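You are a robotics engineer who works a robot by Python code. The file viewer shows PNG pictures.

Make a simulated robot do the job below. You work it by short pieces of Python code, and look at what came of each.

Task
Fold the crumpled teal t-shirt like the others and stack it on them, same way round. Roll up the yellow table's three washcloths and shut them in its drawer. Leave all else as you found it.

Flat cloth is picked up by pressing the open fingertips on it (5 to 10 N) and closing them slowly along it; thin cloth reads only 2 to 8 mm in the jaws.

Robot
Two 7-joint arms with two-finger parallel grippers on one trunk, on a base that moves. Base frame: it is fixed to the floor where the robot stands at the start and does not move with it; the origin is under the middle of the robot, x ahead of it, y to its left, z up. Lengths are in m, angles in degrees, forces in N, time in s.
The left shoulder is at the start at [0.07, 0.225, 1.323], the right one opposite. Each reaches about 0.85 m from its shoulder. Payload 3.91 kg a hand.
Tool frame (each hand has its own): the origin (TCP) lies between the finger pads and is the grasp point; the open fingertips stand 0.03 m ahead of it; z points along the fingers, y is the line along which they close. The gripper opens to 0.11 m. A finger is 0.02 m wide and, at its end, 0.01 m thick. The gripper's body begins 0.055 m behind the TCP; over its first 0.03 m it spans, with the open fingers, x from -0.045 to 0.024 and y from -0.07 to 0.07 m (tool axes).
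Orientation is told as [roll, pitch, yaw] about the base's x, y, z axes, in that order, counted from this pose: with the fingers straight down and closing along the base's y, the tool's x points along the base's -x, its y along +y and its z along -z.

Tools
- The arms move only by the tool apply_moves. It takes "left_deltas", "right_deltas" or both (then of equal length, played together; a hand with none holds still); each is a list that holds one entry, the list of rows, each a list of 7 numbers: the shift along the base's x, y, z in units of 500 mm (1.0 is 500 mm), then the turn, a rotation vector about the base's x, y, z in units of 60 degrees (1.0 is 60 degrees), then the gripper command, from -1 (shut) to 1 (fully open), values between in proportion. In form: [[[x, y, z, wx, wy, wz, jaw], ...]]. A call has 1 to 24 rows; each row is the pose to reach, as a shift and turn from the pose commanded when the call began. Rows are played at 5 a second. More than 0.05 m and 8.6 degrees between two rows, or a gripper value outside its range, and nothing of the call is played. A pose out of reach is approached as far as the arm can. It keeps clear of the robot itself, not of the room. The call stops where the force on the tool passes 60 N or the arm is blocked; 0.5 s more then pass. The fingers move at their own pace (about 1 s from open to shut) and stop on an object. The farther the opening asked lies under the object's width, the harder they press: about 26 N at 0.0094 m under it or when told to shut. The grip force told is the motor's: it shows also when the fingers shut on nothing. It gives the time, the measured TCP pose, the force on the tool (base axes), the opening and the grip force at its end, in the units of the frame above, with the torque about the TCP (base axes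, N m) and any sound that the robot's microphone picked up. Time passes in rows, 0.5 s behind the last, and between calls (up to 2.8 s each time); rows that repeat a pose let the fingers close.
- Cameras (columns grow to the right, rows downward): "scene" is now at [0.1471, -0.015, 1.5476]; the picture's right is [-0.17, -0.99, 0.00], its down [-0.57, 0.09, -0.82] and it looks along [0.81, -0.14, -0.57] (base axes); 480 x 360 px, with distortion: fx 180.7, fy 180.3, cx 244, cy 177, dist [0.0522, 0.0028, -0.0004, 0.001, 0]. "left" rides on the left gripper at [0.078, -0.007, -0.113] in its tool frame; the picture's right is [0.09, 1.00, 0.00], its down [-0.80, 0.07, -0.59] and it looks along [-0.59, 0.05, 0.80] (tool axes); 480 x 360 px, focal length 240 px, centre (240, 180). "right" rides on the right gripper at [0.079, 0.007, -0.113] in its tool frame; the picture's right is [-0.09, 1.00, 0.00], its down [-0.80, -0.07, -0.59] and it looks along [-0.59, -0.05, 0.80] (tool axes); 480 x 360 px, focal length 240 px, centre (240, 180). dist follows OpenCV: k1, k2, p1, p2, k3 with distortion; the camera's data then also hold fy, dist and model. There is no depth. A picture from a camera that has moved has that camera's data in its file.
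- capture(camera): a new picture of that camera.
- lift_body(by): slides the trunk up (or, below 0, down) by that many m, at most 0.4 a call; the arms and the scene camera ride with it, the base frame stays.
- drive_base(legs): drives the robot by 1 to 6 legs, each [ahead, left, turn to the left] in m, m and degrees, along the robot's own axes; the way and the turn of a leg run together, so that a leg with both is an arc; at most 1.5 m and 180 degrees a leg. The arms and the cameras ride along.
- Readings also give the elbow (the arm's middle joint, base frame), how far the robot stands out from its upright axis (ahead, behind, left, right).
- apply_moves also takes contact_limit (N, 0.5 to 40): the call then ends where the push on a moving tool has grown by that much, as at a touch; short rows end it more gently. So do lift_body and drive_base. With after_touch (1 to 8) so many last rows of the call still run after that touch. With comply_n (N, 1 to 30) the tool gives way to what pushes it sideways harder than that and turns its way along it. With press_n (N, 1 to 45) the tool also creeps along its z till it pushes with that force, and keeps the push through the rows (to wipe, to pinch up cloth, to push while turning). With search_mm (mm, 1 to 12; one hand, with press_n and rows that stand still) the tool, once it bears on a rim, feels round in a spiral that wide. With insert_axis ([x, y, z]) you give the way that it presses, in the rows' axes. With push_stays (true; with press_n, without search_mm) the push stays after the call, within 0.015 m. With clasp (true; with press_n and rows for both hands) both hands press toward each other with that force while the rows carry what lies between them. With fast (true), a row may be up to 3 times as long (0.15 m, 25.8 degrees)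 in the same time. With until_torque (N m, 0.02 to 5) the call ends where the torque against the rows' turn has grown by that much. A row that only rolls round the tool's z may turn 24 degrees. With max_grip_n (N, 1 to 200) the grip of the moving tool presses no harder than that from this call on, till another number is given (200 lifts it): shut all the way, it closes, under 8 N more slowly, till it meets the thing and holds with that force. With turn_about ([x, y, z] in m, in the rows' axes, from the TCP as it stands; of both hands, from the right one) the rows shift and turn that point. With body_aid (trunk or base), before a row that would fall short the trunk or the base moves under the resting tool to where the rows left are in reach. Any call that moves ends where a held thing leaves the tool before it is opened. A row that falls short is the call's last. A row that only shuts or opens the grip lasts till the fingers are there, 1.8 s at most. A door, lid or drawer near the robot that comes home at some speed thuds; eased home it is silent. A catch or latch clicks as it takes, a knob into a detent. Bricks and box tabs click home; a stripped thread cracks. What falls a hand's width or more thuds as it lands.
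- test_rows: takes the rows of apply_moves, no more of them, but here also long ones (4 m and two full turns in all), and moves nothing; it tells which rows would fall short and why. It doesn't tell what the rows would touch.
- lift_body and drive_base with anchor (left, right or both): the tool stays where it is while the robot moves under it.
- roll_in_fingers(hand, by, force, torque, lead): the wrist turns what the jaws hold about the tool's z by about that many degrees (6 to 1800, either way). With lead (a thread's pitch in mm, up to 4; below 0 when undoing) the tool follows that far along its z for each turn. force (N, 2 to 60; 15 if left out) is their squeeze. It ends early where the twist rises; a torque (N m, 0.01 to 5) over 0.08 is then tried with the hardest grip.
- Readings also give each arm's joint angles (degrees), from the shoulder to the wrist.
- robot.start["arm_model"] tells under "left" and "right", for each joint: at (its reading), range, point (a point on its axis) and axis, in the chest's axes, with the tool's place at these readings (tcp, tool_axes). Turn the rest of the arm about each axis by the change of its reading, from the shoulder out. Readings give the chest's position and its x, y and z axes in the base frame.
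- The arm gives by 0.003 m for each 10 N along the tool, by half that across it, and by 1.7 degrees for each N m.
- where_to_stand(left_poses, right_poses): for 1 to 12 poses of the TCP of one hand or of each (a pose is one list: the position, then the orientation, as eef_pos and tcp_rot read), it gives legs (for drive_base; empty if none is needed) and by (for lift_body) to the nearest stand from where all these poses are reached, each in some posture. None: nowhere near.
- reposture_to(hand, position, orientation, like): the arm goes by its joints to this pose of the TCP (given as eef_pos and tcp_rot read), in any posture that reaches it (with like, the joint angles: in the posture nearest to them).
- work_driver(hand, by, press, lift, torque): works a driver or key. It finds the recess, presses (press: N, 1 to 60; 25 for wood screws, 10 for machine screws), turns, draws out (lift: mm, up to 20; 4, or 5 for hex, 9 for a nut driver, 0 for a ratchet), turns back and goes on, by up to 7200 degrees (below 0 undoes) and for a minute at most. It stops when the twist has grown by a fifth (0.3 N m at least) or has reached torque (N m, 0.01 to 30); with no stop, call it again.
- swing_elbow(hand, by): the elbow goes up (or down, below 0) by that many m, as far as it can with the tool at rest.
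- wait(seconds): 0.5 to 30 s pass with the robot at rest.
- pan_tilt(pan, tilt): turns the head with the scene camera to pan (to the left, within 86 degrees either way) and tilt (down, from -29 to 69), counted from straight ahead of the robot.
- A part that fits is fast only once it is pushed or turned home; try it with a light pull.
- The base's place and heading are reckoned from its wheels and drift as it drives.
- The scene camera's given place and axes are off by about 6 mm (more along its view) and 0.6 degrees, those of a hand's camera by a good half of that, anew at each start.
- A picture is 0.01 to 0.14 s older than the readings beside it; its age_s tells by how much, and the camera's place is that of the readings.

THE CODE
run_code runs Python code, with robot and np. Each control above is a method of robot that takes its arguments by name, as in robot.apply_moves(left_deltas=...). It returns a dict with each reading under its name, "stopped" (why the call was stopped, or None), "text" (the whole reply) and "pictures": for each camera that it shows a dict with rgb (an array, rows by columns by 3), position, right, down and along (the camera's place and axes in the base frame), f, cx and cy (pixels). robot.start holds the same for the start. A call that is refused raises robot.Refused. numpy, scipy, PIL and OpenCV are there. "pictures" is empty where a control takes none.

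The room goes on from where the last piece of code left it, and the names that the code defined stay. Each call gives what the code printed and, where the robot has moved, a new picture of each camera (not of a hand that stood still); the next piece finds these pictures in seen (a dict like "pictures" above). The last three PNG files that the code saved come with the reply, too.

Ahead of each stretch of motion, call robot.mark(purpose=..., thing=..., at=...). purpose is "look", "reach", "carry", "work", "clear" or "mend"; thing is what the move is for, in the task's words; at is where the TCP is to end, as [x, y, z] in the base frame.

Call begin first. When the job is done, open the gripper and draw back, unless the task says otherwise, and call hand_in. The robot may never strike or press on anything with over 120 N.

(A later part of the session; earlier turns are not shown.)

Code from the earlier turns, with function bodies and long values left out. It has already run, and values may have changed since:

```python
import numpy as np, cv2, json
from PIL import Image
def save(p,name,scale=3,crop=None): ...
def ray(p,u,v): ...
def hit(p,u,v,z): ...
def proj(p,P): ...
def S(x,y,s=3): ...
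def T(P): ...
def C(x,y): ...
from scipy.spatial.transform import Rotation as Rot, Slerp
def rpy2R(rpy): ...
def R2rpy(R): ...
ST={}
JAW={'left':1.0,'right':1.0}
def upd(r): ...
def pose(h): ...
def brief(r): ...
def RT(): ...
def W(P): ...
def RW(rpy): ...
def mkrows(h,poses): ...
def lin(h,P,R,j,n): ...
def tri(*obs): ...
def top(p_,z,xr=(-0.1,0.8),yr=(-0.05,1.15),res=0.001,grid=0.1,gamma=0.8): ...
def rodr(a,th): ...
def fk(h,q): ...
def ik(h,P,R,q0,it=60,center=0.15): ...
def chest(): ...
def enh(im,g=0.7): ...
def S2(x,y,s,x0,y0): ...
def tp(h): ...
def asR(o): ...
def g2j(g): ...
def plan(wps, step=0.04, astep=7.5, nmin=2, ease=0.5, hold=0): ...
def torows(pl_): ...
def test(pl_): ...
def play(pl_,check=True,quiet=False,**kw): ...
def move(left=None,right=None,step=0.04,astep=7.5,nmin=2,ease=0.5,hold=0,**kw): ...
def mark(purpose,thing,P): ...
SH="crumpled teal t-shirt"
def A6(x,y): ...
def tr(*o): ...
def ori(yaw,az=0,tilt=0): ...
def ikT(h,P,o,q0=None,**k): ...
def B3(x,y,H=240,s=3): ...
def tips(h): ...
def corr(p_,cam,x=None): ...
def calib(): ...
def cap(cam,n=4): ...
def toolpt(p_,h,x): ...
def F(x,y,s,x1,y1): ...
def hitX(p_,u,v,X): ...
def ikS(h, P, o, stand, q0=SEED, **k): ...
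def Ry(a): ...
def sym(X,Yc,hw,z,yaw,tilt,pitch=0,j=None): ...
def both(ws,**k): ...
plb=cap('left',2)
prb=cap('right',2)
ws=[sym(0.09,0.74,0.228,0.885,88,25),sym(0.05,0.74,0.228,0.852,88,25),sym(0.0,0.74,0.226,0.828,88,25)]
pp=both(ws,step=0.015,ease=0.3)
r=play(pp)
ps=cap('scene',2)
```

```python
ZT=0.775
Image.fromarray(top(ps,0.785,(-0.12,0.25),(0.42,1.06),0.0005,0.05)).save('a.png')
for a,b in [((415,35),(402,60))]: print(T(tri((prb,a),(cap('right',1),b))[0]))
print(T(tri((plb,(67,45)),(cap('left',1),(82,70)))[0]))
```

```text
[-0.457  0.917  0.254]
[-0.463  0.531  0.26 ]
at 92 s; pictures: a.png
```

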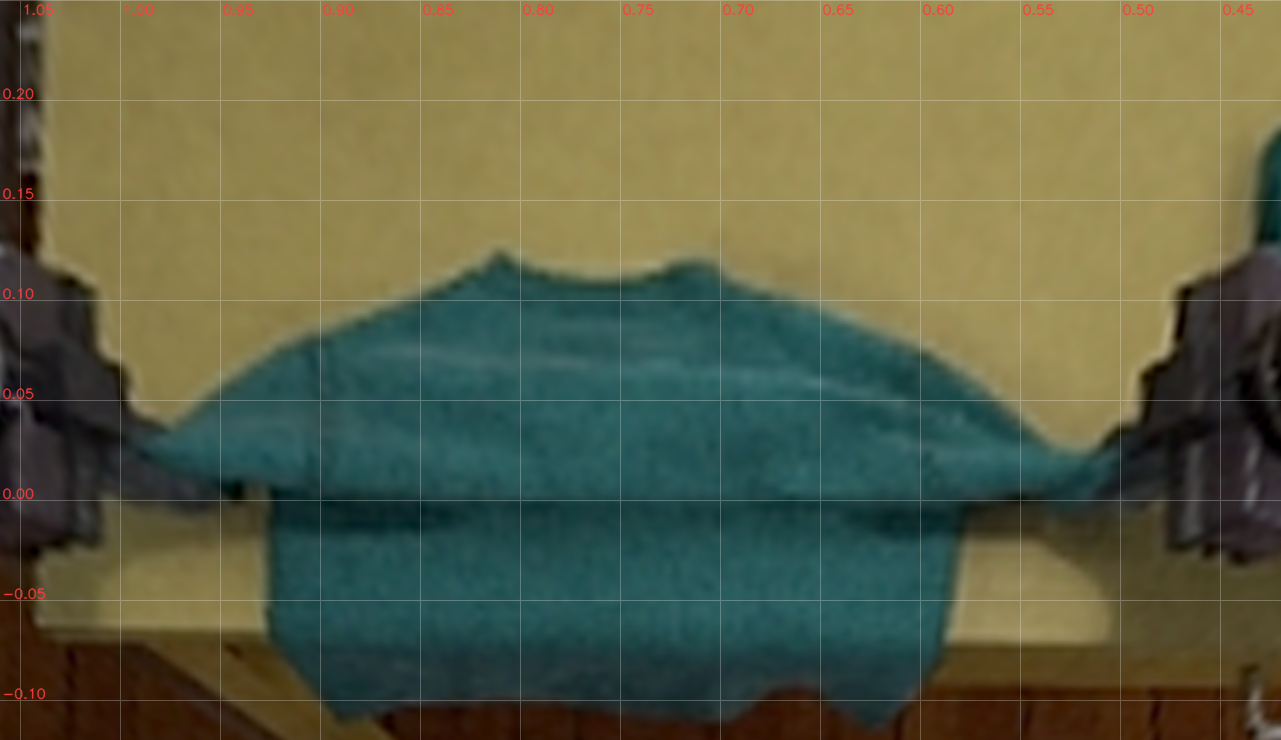

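```python
mark("clear",SH,[0.0,0.97,0.83])
ws=[sym(0.0,0.742,0.228,0.822,88,25,j=g2j(0.03))]
r=play(both(ws,nmin=3),quiet=True)
ws=[sym(0.01,0.745,0.235,0.865,88,22,j=g2j(0.04)),sym(0.07,0.755,0.16,0.875,90,15,j=g2j(0.04)),sym(0.085,0.758,0.122,0.845,90,10,j=g2j(0.04))]
mark("reach",SH,ws[-1][0][0])
r=play(both(ws,step=0.03))
ps=cap('scene',2);pl=cap('left',2);pr=cap('right',2)
rg=((-0.08,0.2),(0.46,1.04),0.0007,0.05)
Image.fromarray(np.vstack([top(x,0.782,*rg) for x in(ps,pl,pr)])).save('a.png')
```

```text
t=94.8 stop=None
 l pos=[0.085 0.88  0.845] rot=[ -0.4  -9.9 -90. ] F=[0.7 1.1 1.3] gap=0.0398 gf=0.0 q=[  80   36 -118   88  -48    0   51] elb=[-0.07  1.11  1.27]
 r pos=[0.084 0.636 0.844] rot=[  0.1 -10.1  90.4] F=[-1.2 -1.1  0.3] gap=0.0398 gf=0.1 q=[ 65  29 -95  82 -61 -13  47] elb=[-0.07  0.37  1.21]
  | left joints allow a turn about the tool's z of: [240.0, -140.0]
  | right joints allow a turn about the tool's z of: [140.0, -250.0]
at 95 s; pictures: scene, right, left, a.png
```

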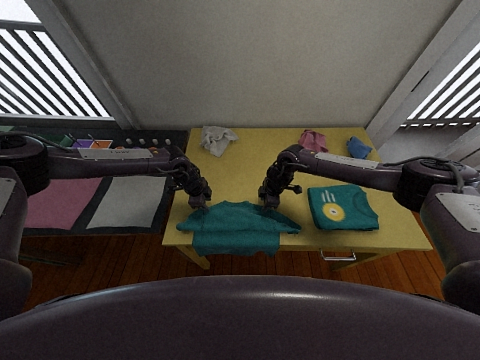

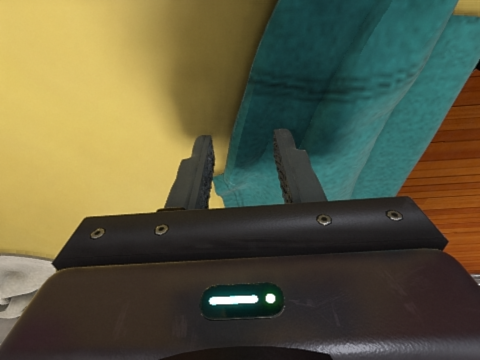

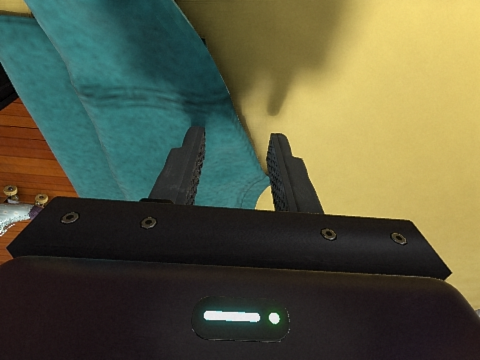

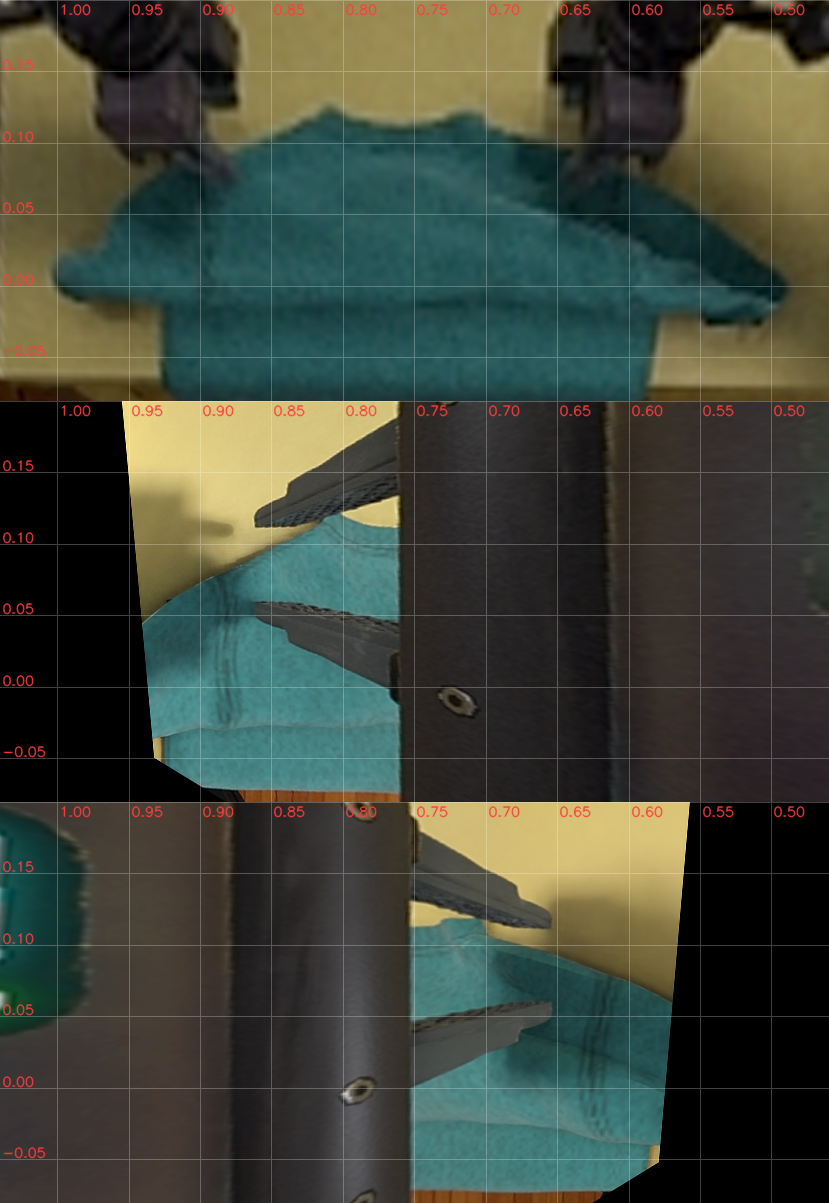

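```python
def pinch(hands,n_wait=5,n_close=6,n_hold=2,press=7,quiet=False):
    d={}
    for h in hands:
        j0=JAW[h];js=[j0]*n_wait+list(np.linspace(j0,-1,n_close+1)[1:])+[-1]*n_hold
        d[h+'_deltas']=[[[0,0,0,0,0,0,float(j)] for j in js]];JAW[h]=-1
    r=upd(robot.apply_moves(press_n=press,**d))
    if not quiet: brief(r)
    return r
ws=[sym(0.094,0.76,0.102,0.816,90,8,j=g2j(0.032))]
mark("reach",SH,ws[-1][0][0])
r=play(both(ws,step=0.015),quiet=True)
r=pinch(['left','right'],n_wait=7,n_close=5)
```

```text
t=102.9 stop=None
 l pos=[0.094 0.861 0.813] rot=[  0.2  -7.9 -90. ] F=[0.9 1.5 6.2] gap=0.0024 gf=25.9 q=[  76   29 -118   80  -47   -2   51] elb=[-0.05  1.08  1.25]
 r pos=[0.094 0.659 0.813] rot=[-0.1 -7.9 90.2] F=[-2.1 -1.8  6.6] gap=0.0017 gf=19.6 q=[ 63  21 -96  71 -60 -14  46] elb=[-0.06  0.41  1.19]
  | left joints allow a turn about the tool's z of: [240.0, -140.0]
  | right joints allow a turn about the tool's z of: [240.0, -250.0]
at 103 s; pictures: scene, right, left
```

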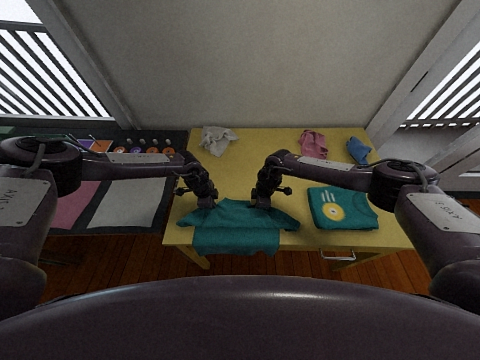

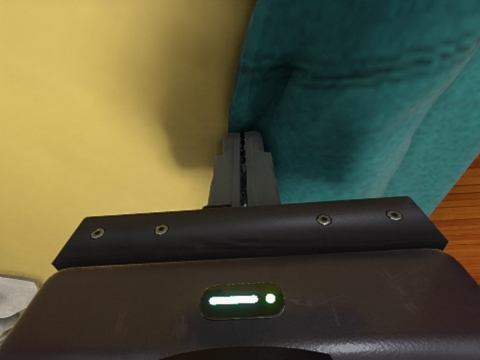

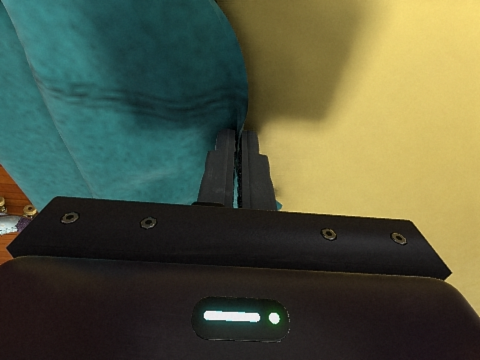

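```python
ws=[sym(0.10,0.76,0.102,0.835,90,8),sym(0.17,0.745,0.102,0.855,90,8,pitch=12)]
mark("carry",SH,ws[-1][0][0])
r=play(both(ws,step=0.02))
```

```text
t=104.8 stop=None
 l pos=[0.17  0.847 0.852] rot=[ 12.2  -7.9 -91.8] F=[1.4 1.2 0.1] gap=0.0024 gf=26.2 q=[  79   28 -115   77  -44   -8   48] elb=[-0.04  1.07  1.26]
 r pos=[0.17  0.642 0.852] rot=[-12.3  -7.8  91.5] F=[-2.4 -0.2  0.9] gap=0.0017 gf=20.1 q=[ 67  24 -95  72 -54 -18  41] elb=[-0.05  0.39  1.21]
  | left joints allow a turn about the tool's z of: [240.0, -260.0]
  | right joints allow a turn about the tool's z of: [250.0, -240.0]
at 105 s; pictures: scene, right, left
```

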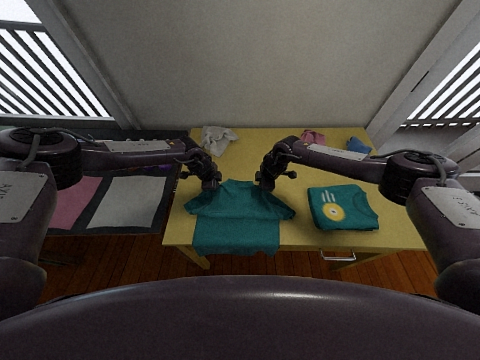

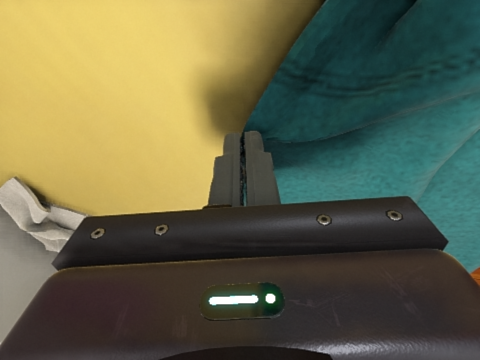

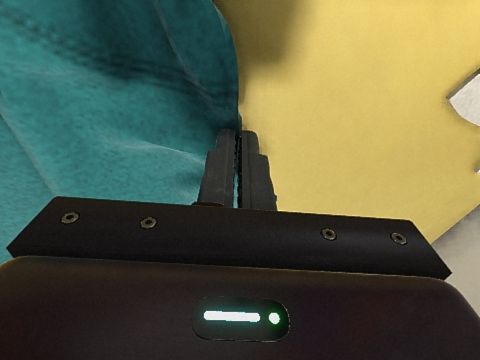

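```python
# pictures taken at t=88 show the column and base
save(enh(prb['rgb'][:140,340:],0.45),'a.png',5);save(enh(plb['rgb'][:140,:140],0.45),'b.png',5)
print(T(np.array(ST['chest position'])))
print([T(hit(ps,240,277,z)) for z in(1.35,1.4,1.45)])
Image.fromarray(np.hstack([top(prb,0.257,(-0.7,0.0),(0.35,1.1),0.001,0.1,0.4),top(plb,0.257,(-0.7,0.0),(0.35,1.1),0.001,0.1,0.4)])).save('c.png')
```

```text
[-0.376  0.722  1.323]
[array([-0.238,  0.728,  1.35 ]), array([-0.244,  0.727,  1.4  ]), array([-0.249,  0.726,  1.45 ])]
at 105 s; pictures: a.png, b.png, c.png
```

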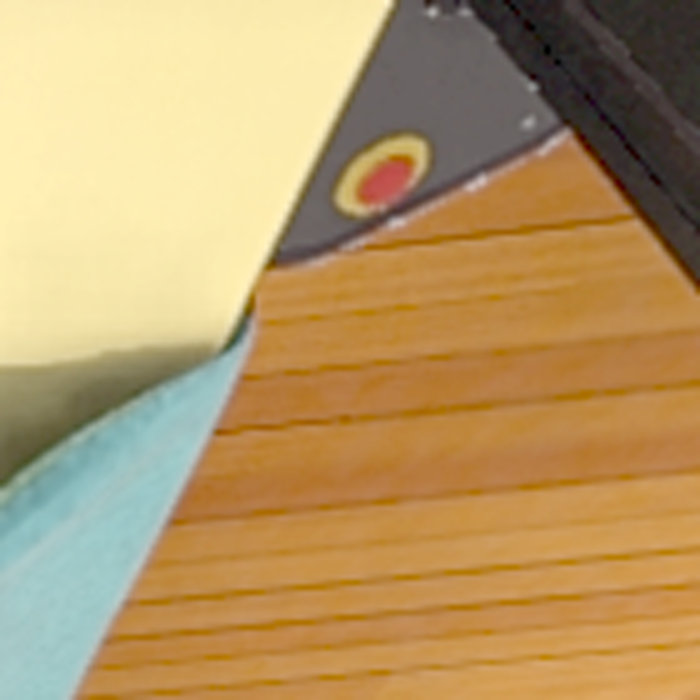

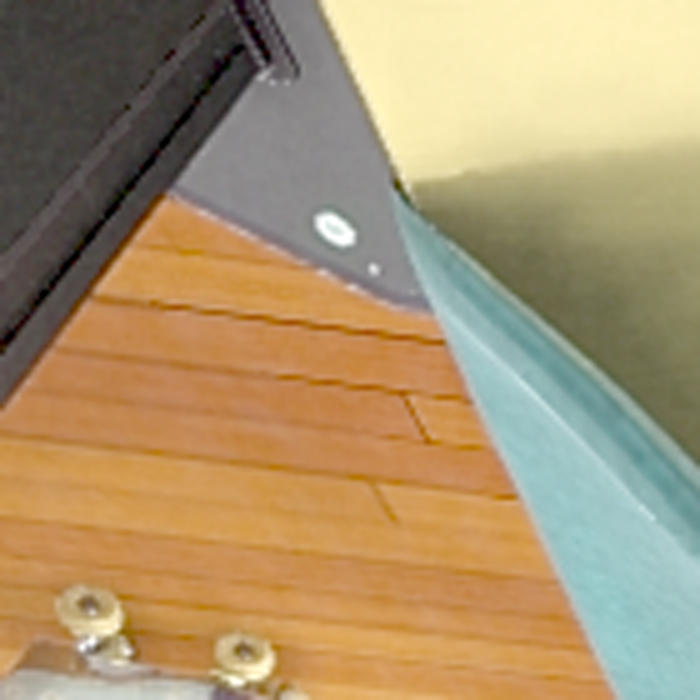

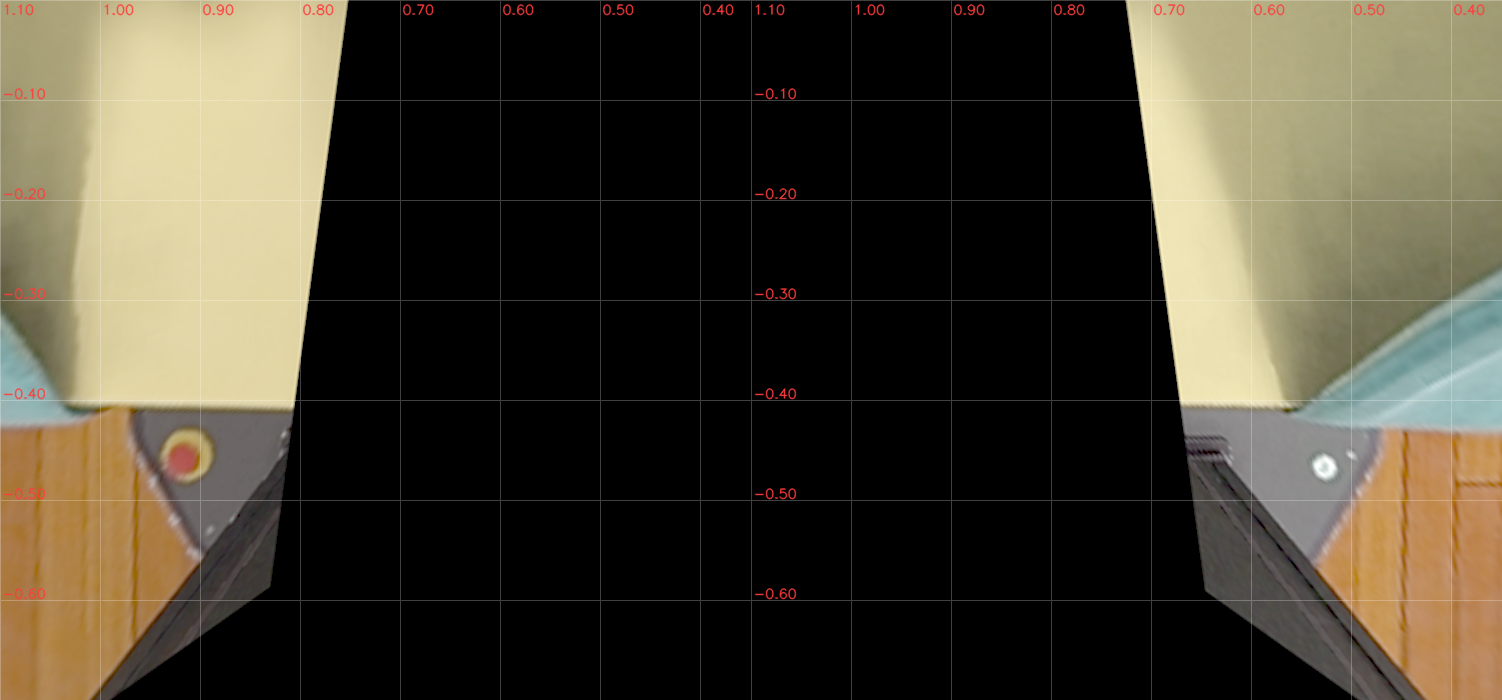

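```python
mark("carry",SH,[0.25,0.83,0.852])
r=upd(robot.drive_base(legs=[[0.08,-0.02,0.0]]));brief(r)
r=upd(robot.lift_body(by=-0.09,anchor='both'));brief(r);print(T(np.array(ST['chest position'])))
ws=[sym(0.36,0.712,0.102,0.852,90,8,pitch=25)]
pp=both(ws,step=0.02);print(test(pp))
mark("carry",SH,ws[-1][0][0])
r=play(pp)
ps=cap('scene',2);save(enh(ps['rgb'][120:300,130:350]),'a.png',5)
```

```text
t=106.7 stop=None
 l pos=[0.249 0.826 0.852] rot=[ 12.2  -7.9 -91.8] F=[ 1.5  1.3 -0.3] gap=0.0024 gf=26.0 q=[  79   28 -115   77  -44   -8   48] elb=[0.03 1.05 1.26]
 r pos=[0.249 0.622 0.852] rot=[-12.2  -7.8  91.5] F=[-1.4 -1.   0.4] gap=0.0017 gf=20.0 q=[ 67  24 -95  72 -54 -18  41] elb=[0.02 0.37 1.21]
t=108.9 stop=None
 l pos=[0.248 0.826 0.852] rot=[ 12.1  -7.9 -91.7] F=[2.7 0.5 1.1] gap=0.0024 gf=25.7 q=[  88   33 -111   88  -54   -6   53] elb=[0.03 1.07 1.22]
 r pos=[0.249 0.621 0.853] rot=[-12.2  -7.8  91.5] F=[-0.2 -1.2  0.8] gap=0.0017 gf=20.0 q=[ 74  28 -90  82 -66 -18  48] elb=[0.03 0.35 1.16]
[-0.298  0.701  1.235]
every row is in reach
t=110.8 stop=None
 l pos=[0.36  0.813 0.852] rot=[ 25.1  -7.2 -93.6] F=[2.4 0.9 1.1] gap=0.0024 gf=26.5 q=[  86   23 -113   68  -43   -7   44] elb=[0.05 1.03 1.21]
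 r pos=[0.36  0.611 0.852] rot=[-25.1  -7.1  93.3] F=[-1.1  1.7  1.1] gap=0.0017 gf=19.6 q=[ 75  22 -92  64 -52 -18  33] elb=[0.04 0.38 1.16]
  | left joints allow a turn about the tool's z of: [240.0, -260.0]
  | right joints allow a turn about the tool's z of: [260.0, -240.0]
at 111 s; pictures: scene, right, left, a.png
```

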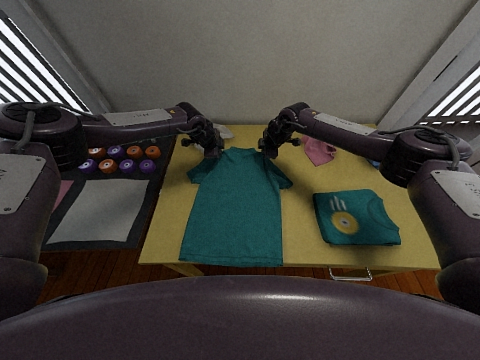

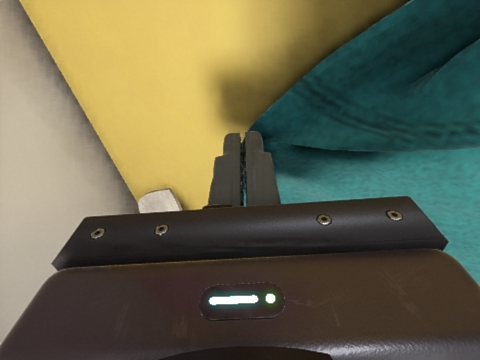

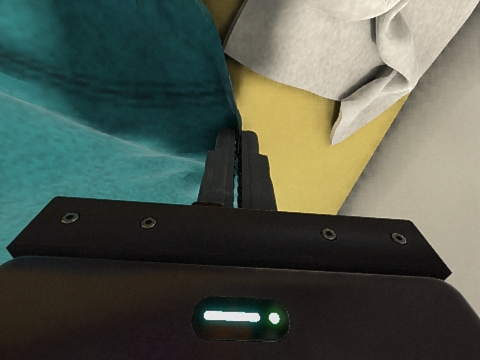

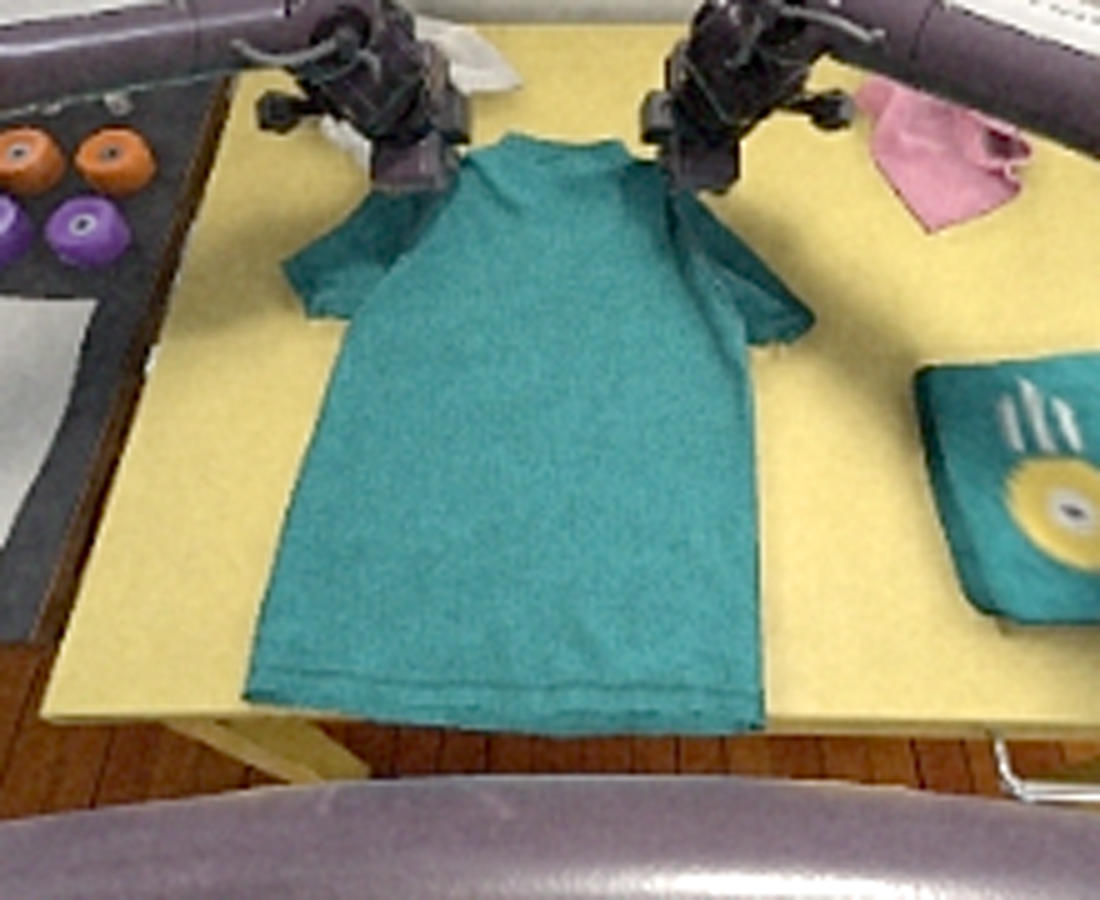

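```python
ws=[sym(0.385,0.707,0.103,0.84,90,8,pitch=25),sym(0.402,0.705,0.104,0.818,90,8,pitch=25)]
mark("carry",SH,ws[-1][0][0])
r=play(both(ws,step=0.02),quiet=True)
mark("clear",SH,[0.37,0.85,0.9])
ws=[sym(0.402,0.705,0.104,0.82,90,8,pitch=25,j=g2j(0.02))]
r=play(both(ws,nmin=3),quiet=True)
r=move(left=[([0.395,0.815,0.86],None,g2j(0.035)),([0.30,0.93,0.92],ori(-90,-90,5),g2j(0.04))],right=[([0.395,0.595,0.86],None,g2j(0.035)),([0.25,0.56,0.93],ori(90,90,20),g2j(0.04))])
ps=cap('scene',4);Image.fromarray(top(ps,0.783,(-0.1,0.55),(0.38,1.06),0.0006,0.05)).save('a.png')
```

```text
t=116.5 stop=None
 l pos=[0.299 0.93  0.92 ] rot=[ -0.2  -4.9 -89.7] F=[-0.   2.1 -0.7] gap=0.0405 gf=0.1 q=[  96   30 -113   64  -71   18   36] elb=[0.03 1.06 1.26]
 r pos=[0.25  0.56  0.929] rot=[  0.1 -19.9  89.9] F=[-0.  -0.1  2.9] gap=0.0398 gf=0.1 q=[ 84  39 -89  81 -72  10  43] elb=[0.01 0.3  1.21]
  | left joints allow a turn about the tool's z of: [220.0, -140.0]
  | right joints allow a turn about the tool's z of: [130.0, -240.0]
at 117 s; pictures: scene, right, left, a.png
```

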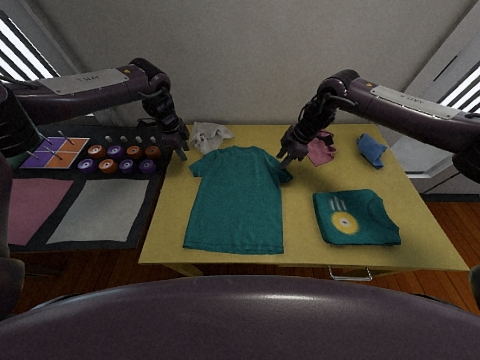

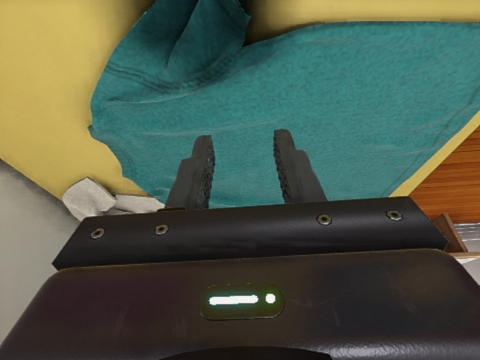

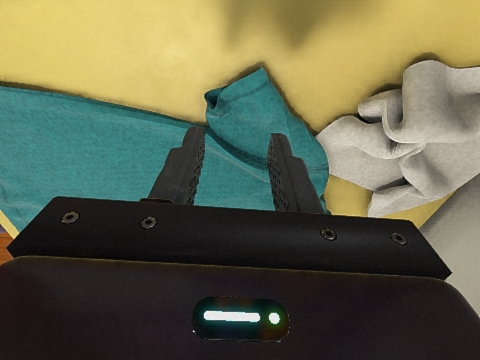

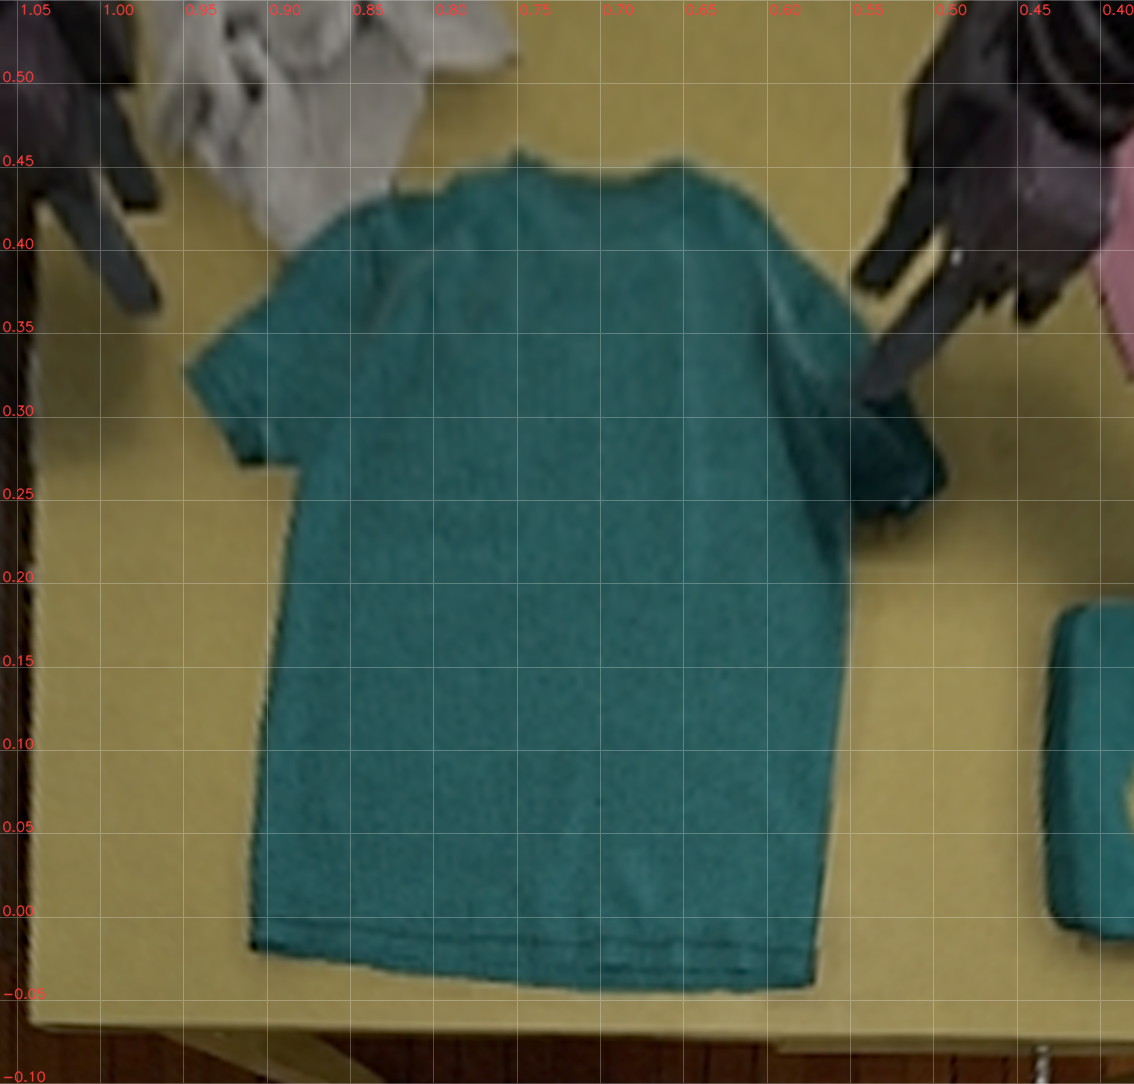

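```python
pl=cap('left',3);pr=cap('right',3)
Image.fromarray(np.hstack([top(pl,0.788,(0.15,0.5),(0.75,1.0),0.0004,0.05),top(pr,0.788,(0.15,0.5),(0.45,0.7),0.0004,0.05)])).save('a.png')
save(enh(pr['rgb'][:130,80:300]),'b.png',5)
```

```text
at 117 s; pictures: a.png, b.png
```

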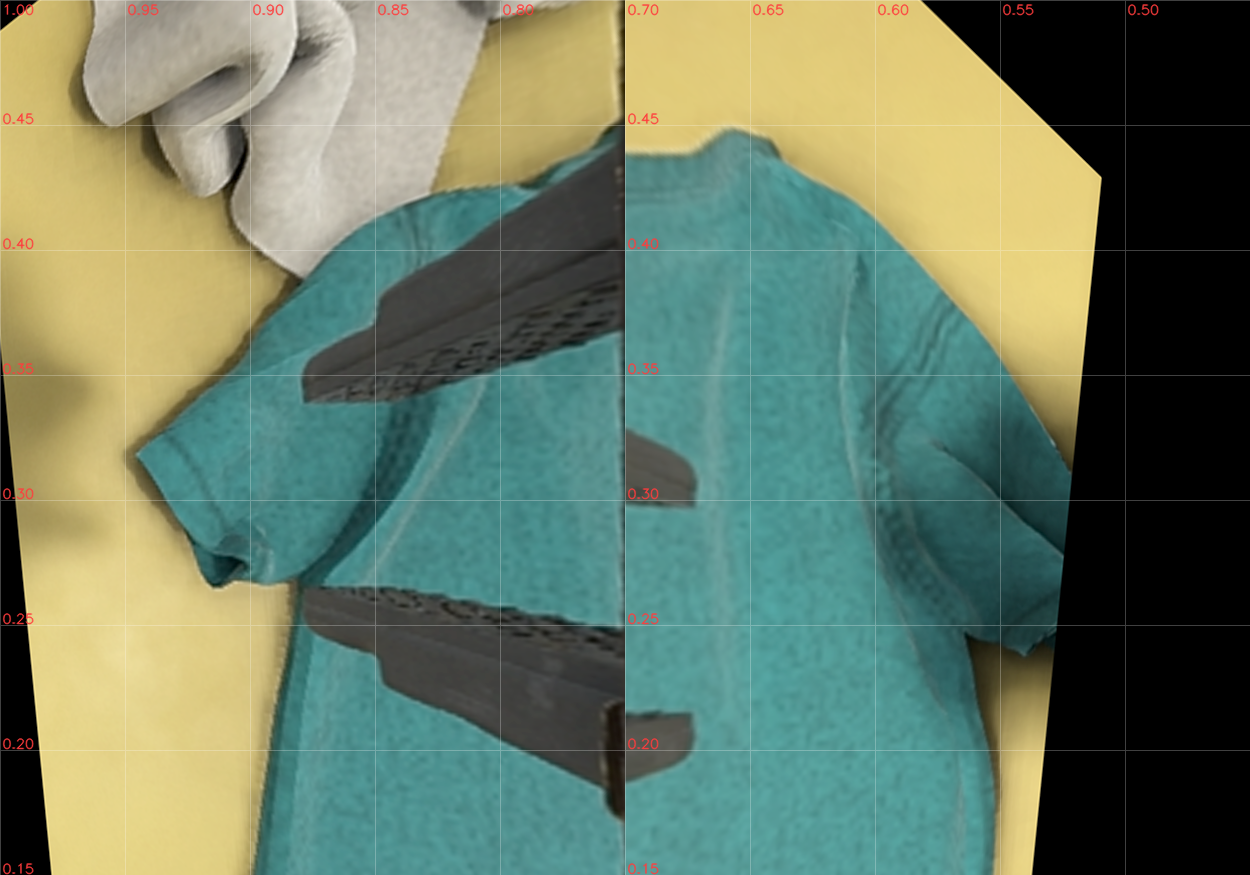

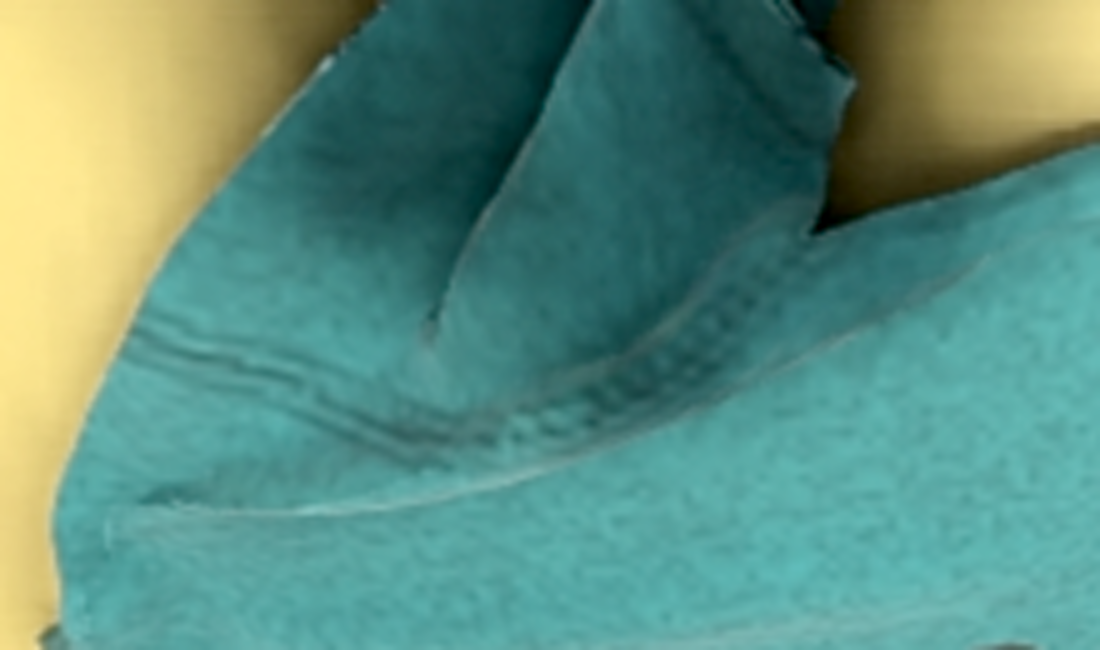

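```python
ZT=0.779
sa=np.radians(-4.9);S0=np.array([-0.037,0.742])
def SF(u,v,z): return np.r_[S0+u*np.array([np.cos(sa),np.sin(sa)])+v*np.array([-np.sin(sa),np.cos(sa)]),z]
def tipto(P,R,low=True):
    # TCP so that the middle of the fingertips is at P (lowest corner at P's height)
    R=asR(R);tcp=np.array(P,float)-0.03*R[:,2]
    if low: tcp[2]+=0.01*abs(R[2,0])
    return tcp
def wp(P,R,j=None): return (tipto(P,R),R,j)
st=tuple(T(np.array(ST['chest position'])))
for dy in(0,0.06):
  s2=(st[0],st[1]+dy,st[2])
  for t in(20,35):
    R=ori(85,85,t);print(dy,t,ikS('right',tipto(SF(0.025,0.153,ZT),R),R,s2,ST['right_joint angles']),'|',ikS('right',tipto(SF(0.025,0.048,ZT+.01),R),R,s2,ST['right_joint angles']))
  R=ori(-60,0,10);R2=ori(-95,-60,25)
  print(ikS('left',tipto(SF(0.334,0.22,ZT),R),R,s2,ST['left_joint angles']),'|',ikS('left',tipto(SF(0.345,-0.025,ZT+.01),R2),R2,s2,ST['left_joint angles']))
for t in (25,35,45):
    R=ori(85,85,t)
    print(t,test(plan({'right':[wp(SF(0.05,0.08,ZT+0.07),R),wp(SF(0.025,0.153,ZT+0.03),R),wp(SF(0.025,0.153,ZT),R),wp(SF(0.025,0.1,ZT+0.06),R),wp(SF(0.025,0.048,ZT+0.01),R)]})))
```

```text
0 20 [ 58  -1 -94  88 -63 -31  82] e=0.000 m=21 elb=[0.02 0.5  1.07] | [ 61  18 -96 109 -61 -31  84] e=0.000 m=22 elb=[0.02 0.4  1.09]
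0 35 [ 44  13 -86  98 -45 -34  59] e=0.000 m=35 elb=[-0.03  0.43  1.02] | [ 42  33 -84 115 -45 -31  56] e=0.000 m=29 elb=[-0.05  0.33  1.04]
[ 74  31 -94  59 -63 -10  57] e=0.000 m=20 elb=[0.02 1.06 1.16] | [ 69  16 -89  60 -52  -6  33] e=0.000 m=32 elb=[0.04 0.99 1.13]
0.06 20 [ 60  10 -95 100 -61 -31  83] e=0.000 m=22 elb=[0.03 0.5  1.08] | [ 59  31 -94 117 -60 -31  78] e=0.000 m=23 elb=[-0.    0.4   1.09]
0.06 35 [ 43  24 -85 107 -44 -33  57] e=0.000 m=37 elb=[-0.04  0.43  1.03] | [ 40  45 -82 120 -43 -27  51] e=0.000 m=23 elb=[-0.08  0.34  1.06]
[ 74  24 -95  58 -64 -12  63] e=0.000 m=19 elb=[0.04 1.09 1.16] | [ 69   6 -89  52 -52  -7  35] e=0.000 m=28 elb=[0.05 0.99 1.13]
25 every row is in reach
35 every row is in reach
45 every row is in reach
at 117 s; pictures: scene
```

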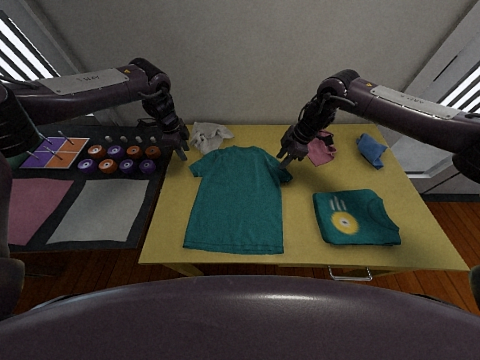

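```python
def azv(a): return np.array([np.cos(np.radians(a)),np.sin(np.radians(a)),0])
def cornerP(c,az,inside=0.012): return np.r_[c[:2],ZT]-azv(az)*inside
RL=ori(-8,-8,15);RR=ori(40,40,18)
PL=cornerP([0.319,0.945],82);PR=cornerP([-0.019,0.908],130)
up=np.array([0,0,1.])
pp=plan({'left':[wp(PL+0.075*up+[0,0,0],ori(-35,-8,10),g2j(0.036)),wp(PL+0.035*up,RL)],'right':[wp([0.06,0.80,ZT+0.09],ori(55,55,18),g2j(0.036)),wp(PR+0.035*up,RR)]})
print(test(pp))
mark("reach",SH,PL)
r=play(pp)
pl=cap('left',2);pr=cap('right',2)
def tipmap(p_,h,c,z=None,half=0.08,res=0.0003):
    z=ZT+0.004 if z is None else z
    xr=(c[0]-half,c[0]+half);yr=(c[1]-half,c[1]+half)
    im=top(p_,z,xr,yr,res,0.02)
    P,R=tp(h);g=ST[h+'_finger_gap'];t=P+0.03*R[:,2]
    for s in(-1,1):
        q=[t+R[:,0]*a+R[:,1]*s*(g/2+b) for a,b in((-.01,0),(.01,0),(.01,.01),(-.01,.01))]
        cv2.polylines(im,[np.array([[(yr[1]-x[1])/res,(xr[1]-x[0])/res] for x in q]).round().astype(np.int32)],True,(255,0,255),1)
    return im
def hs(*ims):
    H=max(i.shape[0] for i in ims);return Image.fromarray(np.hstack([np.pad(i,((0,H-i.shape[0]),(0,4),(0,0))) for i in ims]))
hs(tipmap(pl,'left',PL),tipmap(pr,'right',PR)).save('a.png')
```

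```text
every row is in reach
t=119.8 stop=None
 l pos=[0.309 0.934 0.846] rot=[  0.  -15.1  -8. ] F=[1.3 0.5 0.3] gap=0.0374 gf=0.1 q=[ 80  38 -98  73 -60 -10 115] elb=[0.01 1.1  1.19]
 r pos=[-0.018  0.892  0.846] rot=[  0.2 -17.9  40. ] F=[-0.2 -1.   0.9] gap=0.0367 gf=0.0 q=[  72  -16 -103   91  -74  -34  154] elb=[0.03 0.58 1.14]
  | left joints allow a turn about the tool's z of: [310.0, -70.0]
  | right joints allow a turn about the tool's z of: [20.0, -60.0]
at 120 s; pictures: scene, right, left, a.png
```

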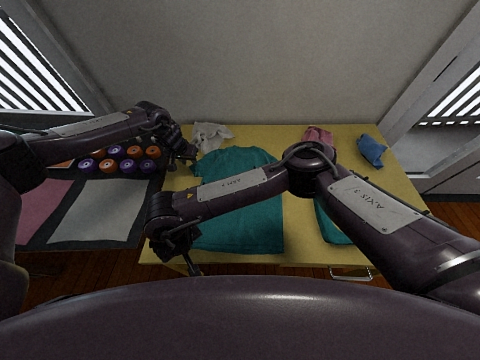

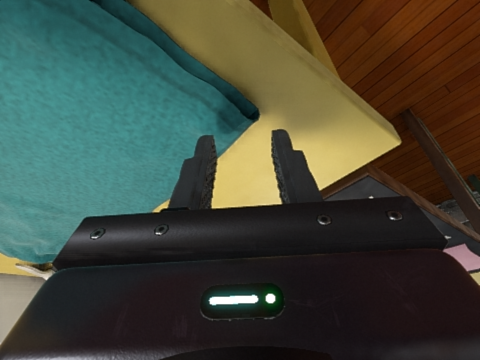

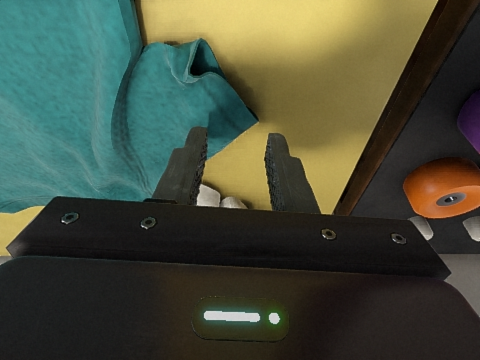

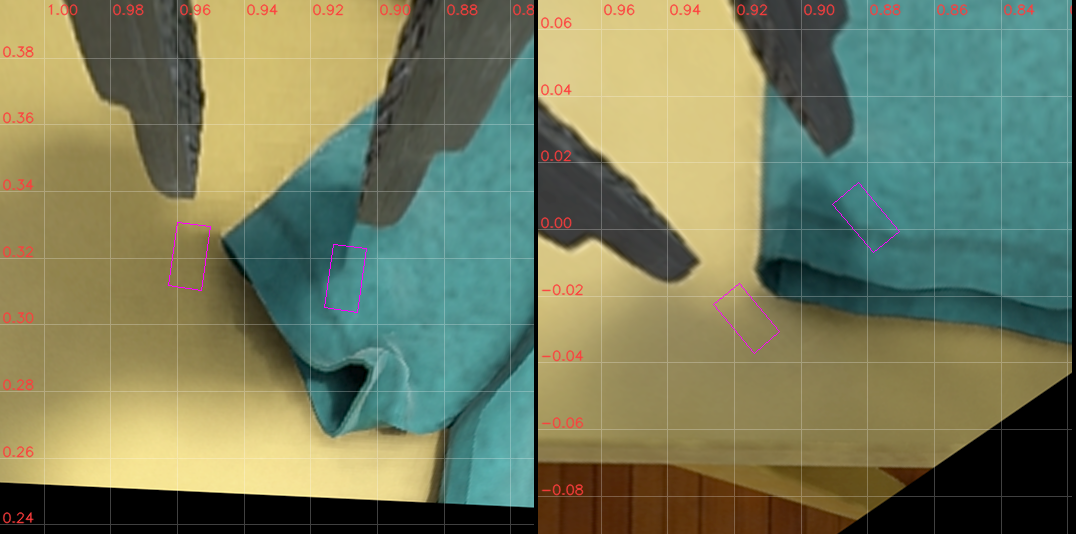

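```python
PL=PL+[0.004,-0.001,0];PR=PR+[0.003,0.003,0]
r=move(left=[wp(PL+0.003*up,RL)],right=[wp(PR+0.003*up,RR)],step=0.015,quiet=True)
r=pinch(['left','right'],n_wait=4,n_close=5)
def tipP(h): P,R=tp(h);return P+0.03*R[:,2]
def arc(P0,P1,h,R0_,R1_,n=6,j=None):
    sl=Slerp([0,1],Rot.from_matrix([R0_,R1_]));o=[]
    for k in range(1,n+1):
        a=np.pi*k/n;s=(1-np.cos(a))/2;P=P0+(P1-P0)*s+up*h*np.sin(a)
        o.append(wp(P,sl(k/n).as_matrix(),j))
    return o
eL=SF(0.345,-0.03,ZT+0.016);eR=SF(0.016,0.040,ZT+0.014)
a0=tipP('left');a0[2]=ZT+0.002;b0=tipP('right');b0[2]=ZT+0.002
pp=plan({'left':arc(a0,eL,0.095,RL,ori(-15,-15,18)),'right':arc(b0,eR,0.042,RR,ori(45,60,25))},step=0.022)
print(len(pp['left']),test(pp))
mark("work",SH,eL)
r=play(pp)
```

```text
t=129.8 stop=None
 l pos=[0.315 0.932 0.815] rot=[  0.  -15.2  -8.2] F=[ 0.6 -1.1  7.3] gap=0.0078 gf=3.5 q=[ 76  35 -99  67 -56 -10 112] elb=[0.02 1.08 1.17]
 r pos=[-0.015  0.897  0.814] rot=[ -0.8 -18.2  40.3] F=[ 0.3 -2.3  7.1] gap=0.0027 gf=21.2 q=[  68  -17 -106   85  -70  -37  148] elb=[0.03 0.58 1.12]
  | left joints allow a turn about the tool's z of: [310.0, -150.0]
  | right joints allow a turn about the tool's z of: [50.0, -40.0]
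17 every row is in reach
t=133.6 stop=None
 l pos=[0.295 0.686 0.823] rot=[  0.3 -17.9 -14.7] F=[ 1.8 -1.4  1.6] gap=0.0034 gf=23.5 q=[ 76   6 -99  59 -60 -18 126] elb=[0.06 0.93 1.16]
 r pos=[-0.024  0.767  0.823] rot=[  7.5 -24.1  43.4] F=[1.2 0.3 1.7] gap=0.0027 gf=20.1 q=[  70   18 -111  118  -48  -42  129] elb=[0.04 0.4  1.13]
  | left joints allow a turn about the tool's z of: [330.0, -160.0]
  | right joints allow a turn about the tool's z of: [220.0, -190.0]
at 134 s; pictures: scene, right, left
```

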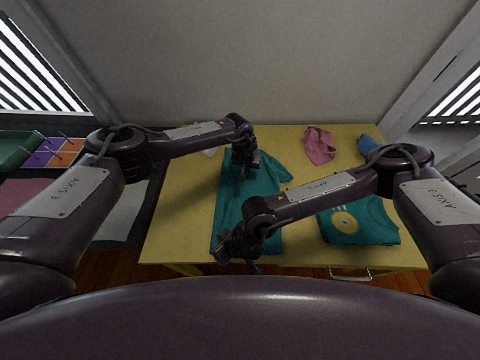

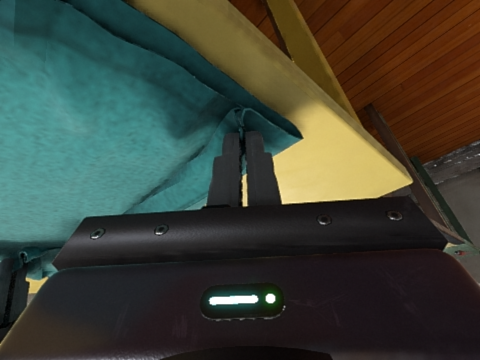

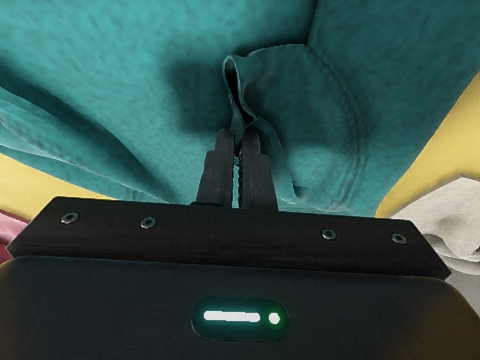

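```python
ps=cap('scene',3);pl=cap('left',2);pr=cap('right',2)
rg=((-0.08,0.5),(0.48,0.96),0.0008,0.05)
hs(*[top(x,0.788,*rg) for x in(ps,pl,pr)]).save('a.png')
```

```text
at 134 s; pictures: a.png
```

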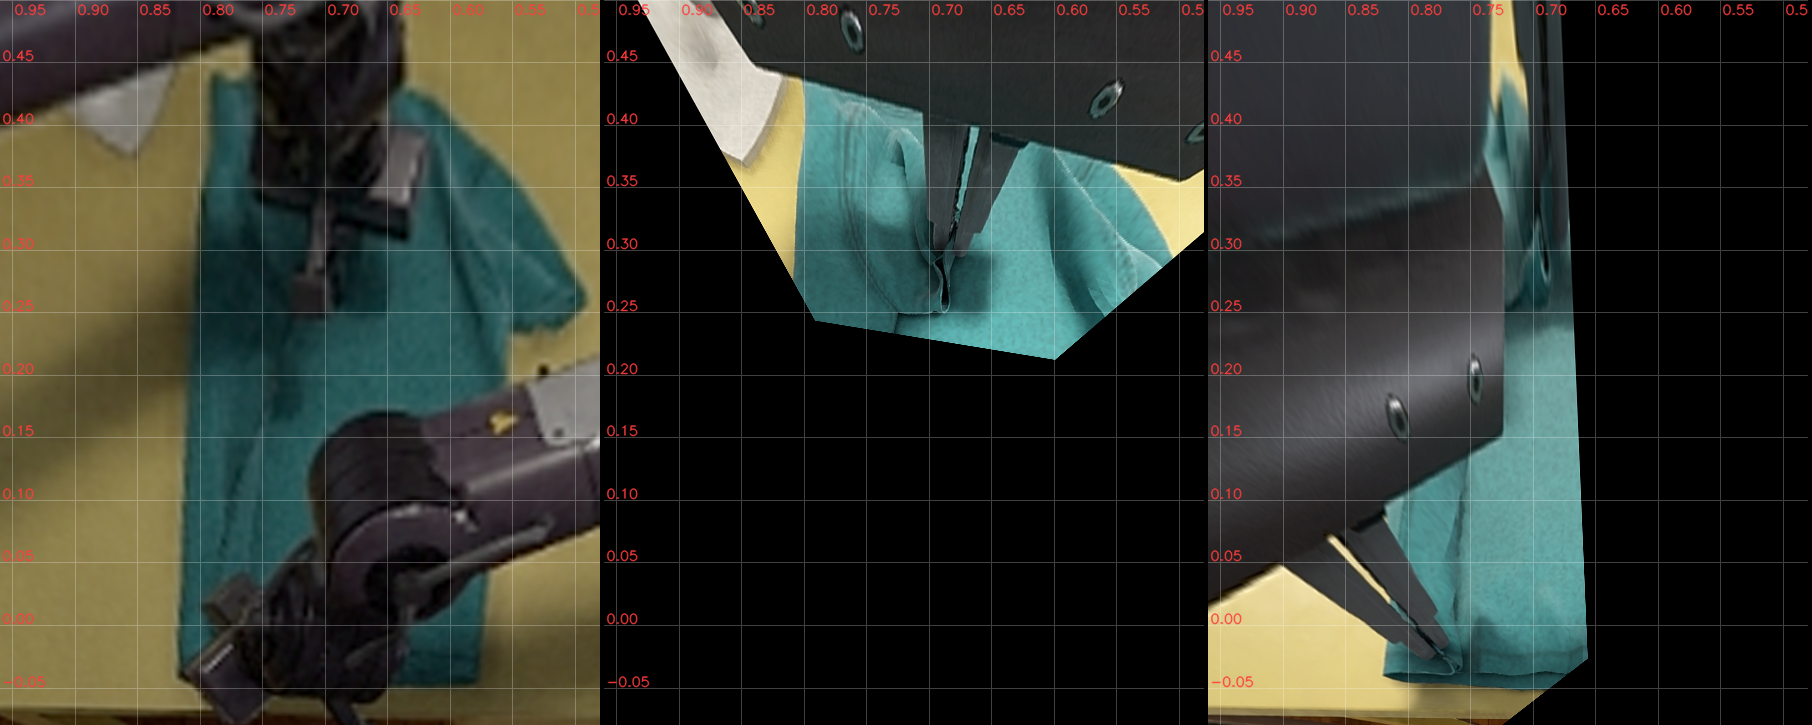

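```python
mark("clear",SH,tp('left')[0]+[0,-0.01,0.04])
r=move(left=[(tp('left')[0]+[0,-0.006,0.002],None,g2j(0.022))],right=[(tp('right')[0]+[0,-0.002,0.002],None,g2j(0.022))],nmin=3,quiet=True)
RR=ori(-15,-5,15);RL=ori(-48,-48,18)
PR=cornerP([0.262,0.493],-108);PL=cornerP([-0.043,0.577],-138)
l0=tp('left')[0];r0=tp('right')[0]
pp=plan({'left':[(l0+[0,-0.01,0.045],None,g2j(0.036)),([0.24,0.76,0.89],None,None),([0.07,0.70,0.89],ori(-40,-40,18),None),wp(PL+0.035*up,RL)],
         'right':[(r0+[0,-0.015,0.045],None,g2j(0.036)),([0.04,0.55,0.89],ori(25,25,18),None),([0.2,0.49,0.885],ori(0,0,15),None),wp(PR+0.04*up,RR)]})
print(test(pp))
mark("reach",SH,PR)
r=play(pp)
pl=cap('left',2);pr=cap('right',2);ps=cap('scene',2)
hs(tipmap(pl,'left',PL),tipmap(pr,'right',PR),top(ps,0.788,*rg)).save('a.png')
```

```text
every row is in reach
t=139.1 stop=None
 l pos=[-0.041  0.593  0.846] rot=[ -0.2 -18.  -48.1] F=[ 1.5 -0.8  0.5] gap=0.0360 gf=0.0 q=[  74   -1 -106  111  -72  -37  151] elb=[0.05 0.9  1.15]
 r pos=[0.258 0.505 0.851] rot=[  2.7 -14.5 -15.1] F=[-1.1 -1.5  0.2] gap=0.0357 gf=0.1 q=[  82   39 -101   86  -64  -17  150] elb=[0.01 0.3  1.19]
  | left joints allow a turn about the tool's z of: [170.0, -30.0]
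  | right joints allow a turn about the tool's z of: [30.0, -340.0]
at 139 s; pictures: scene, right, left, a.png
```

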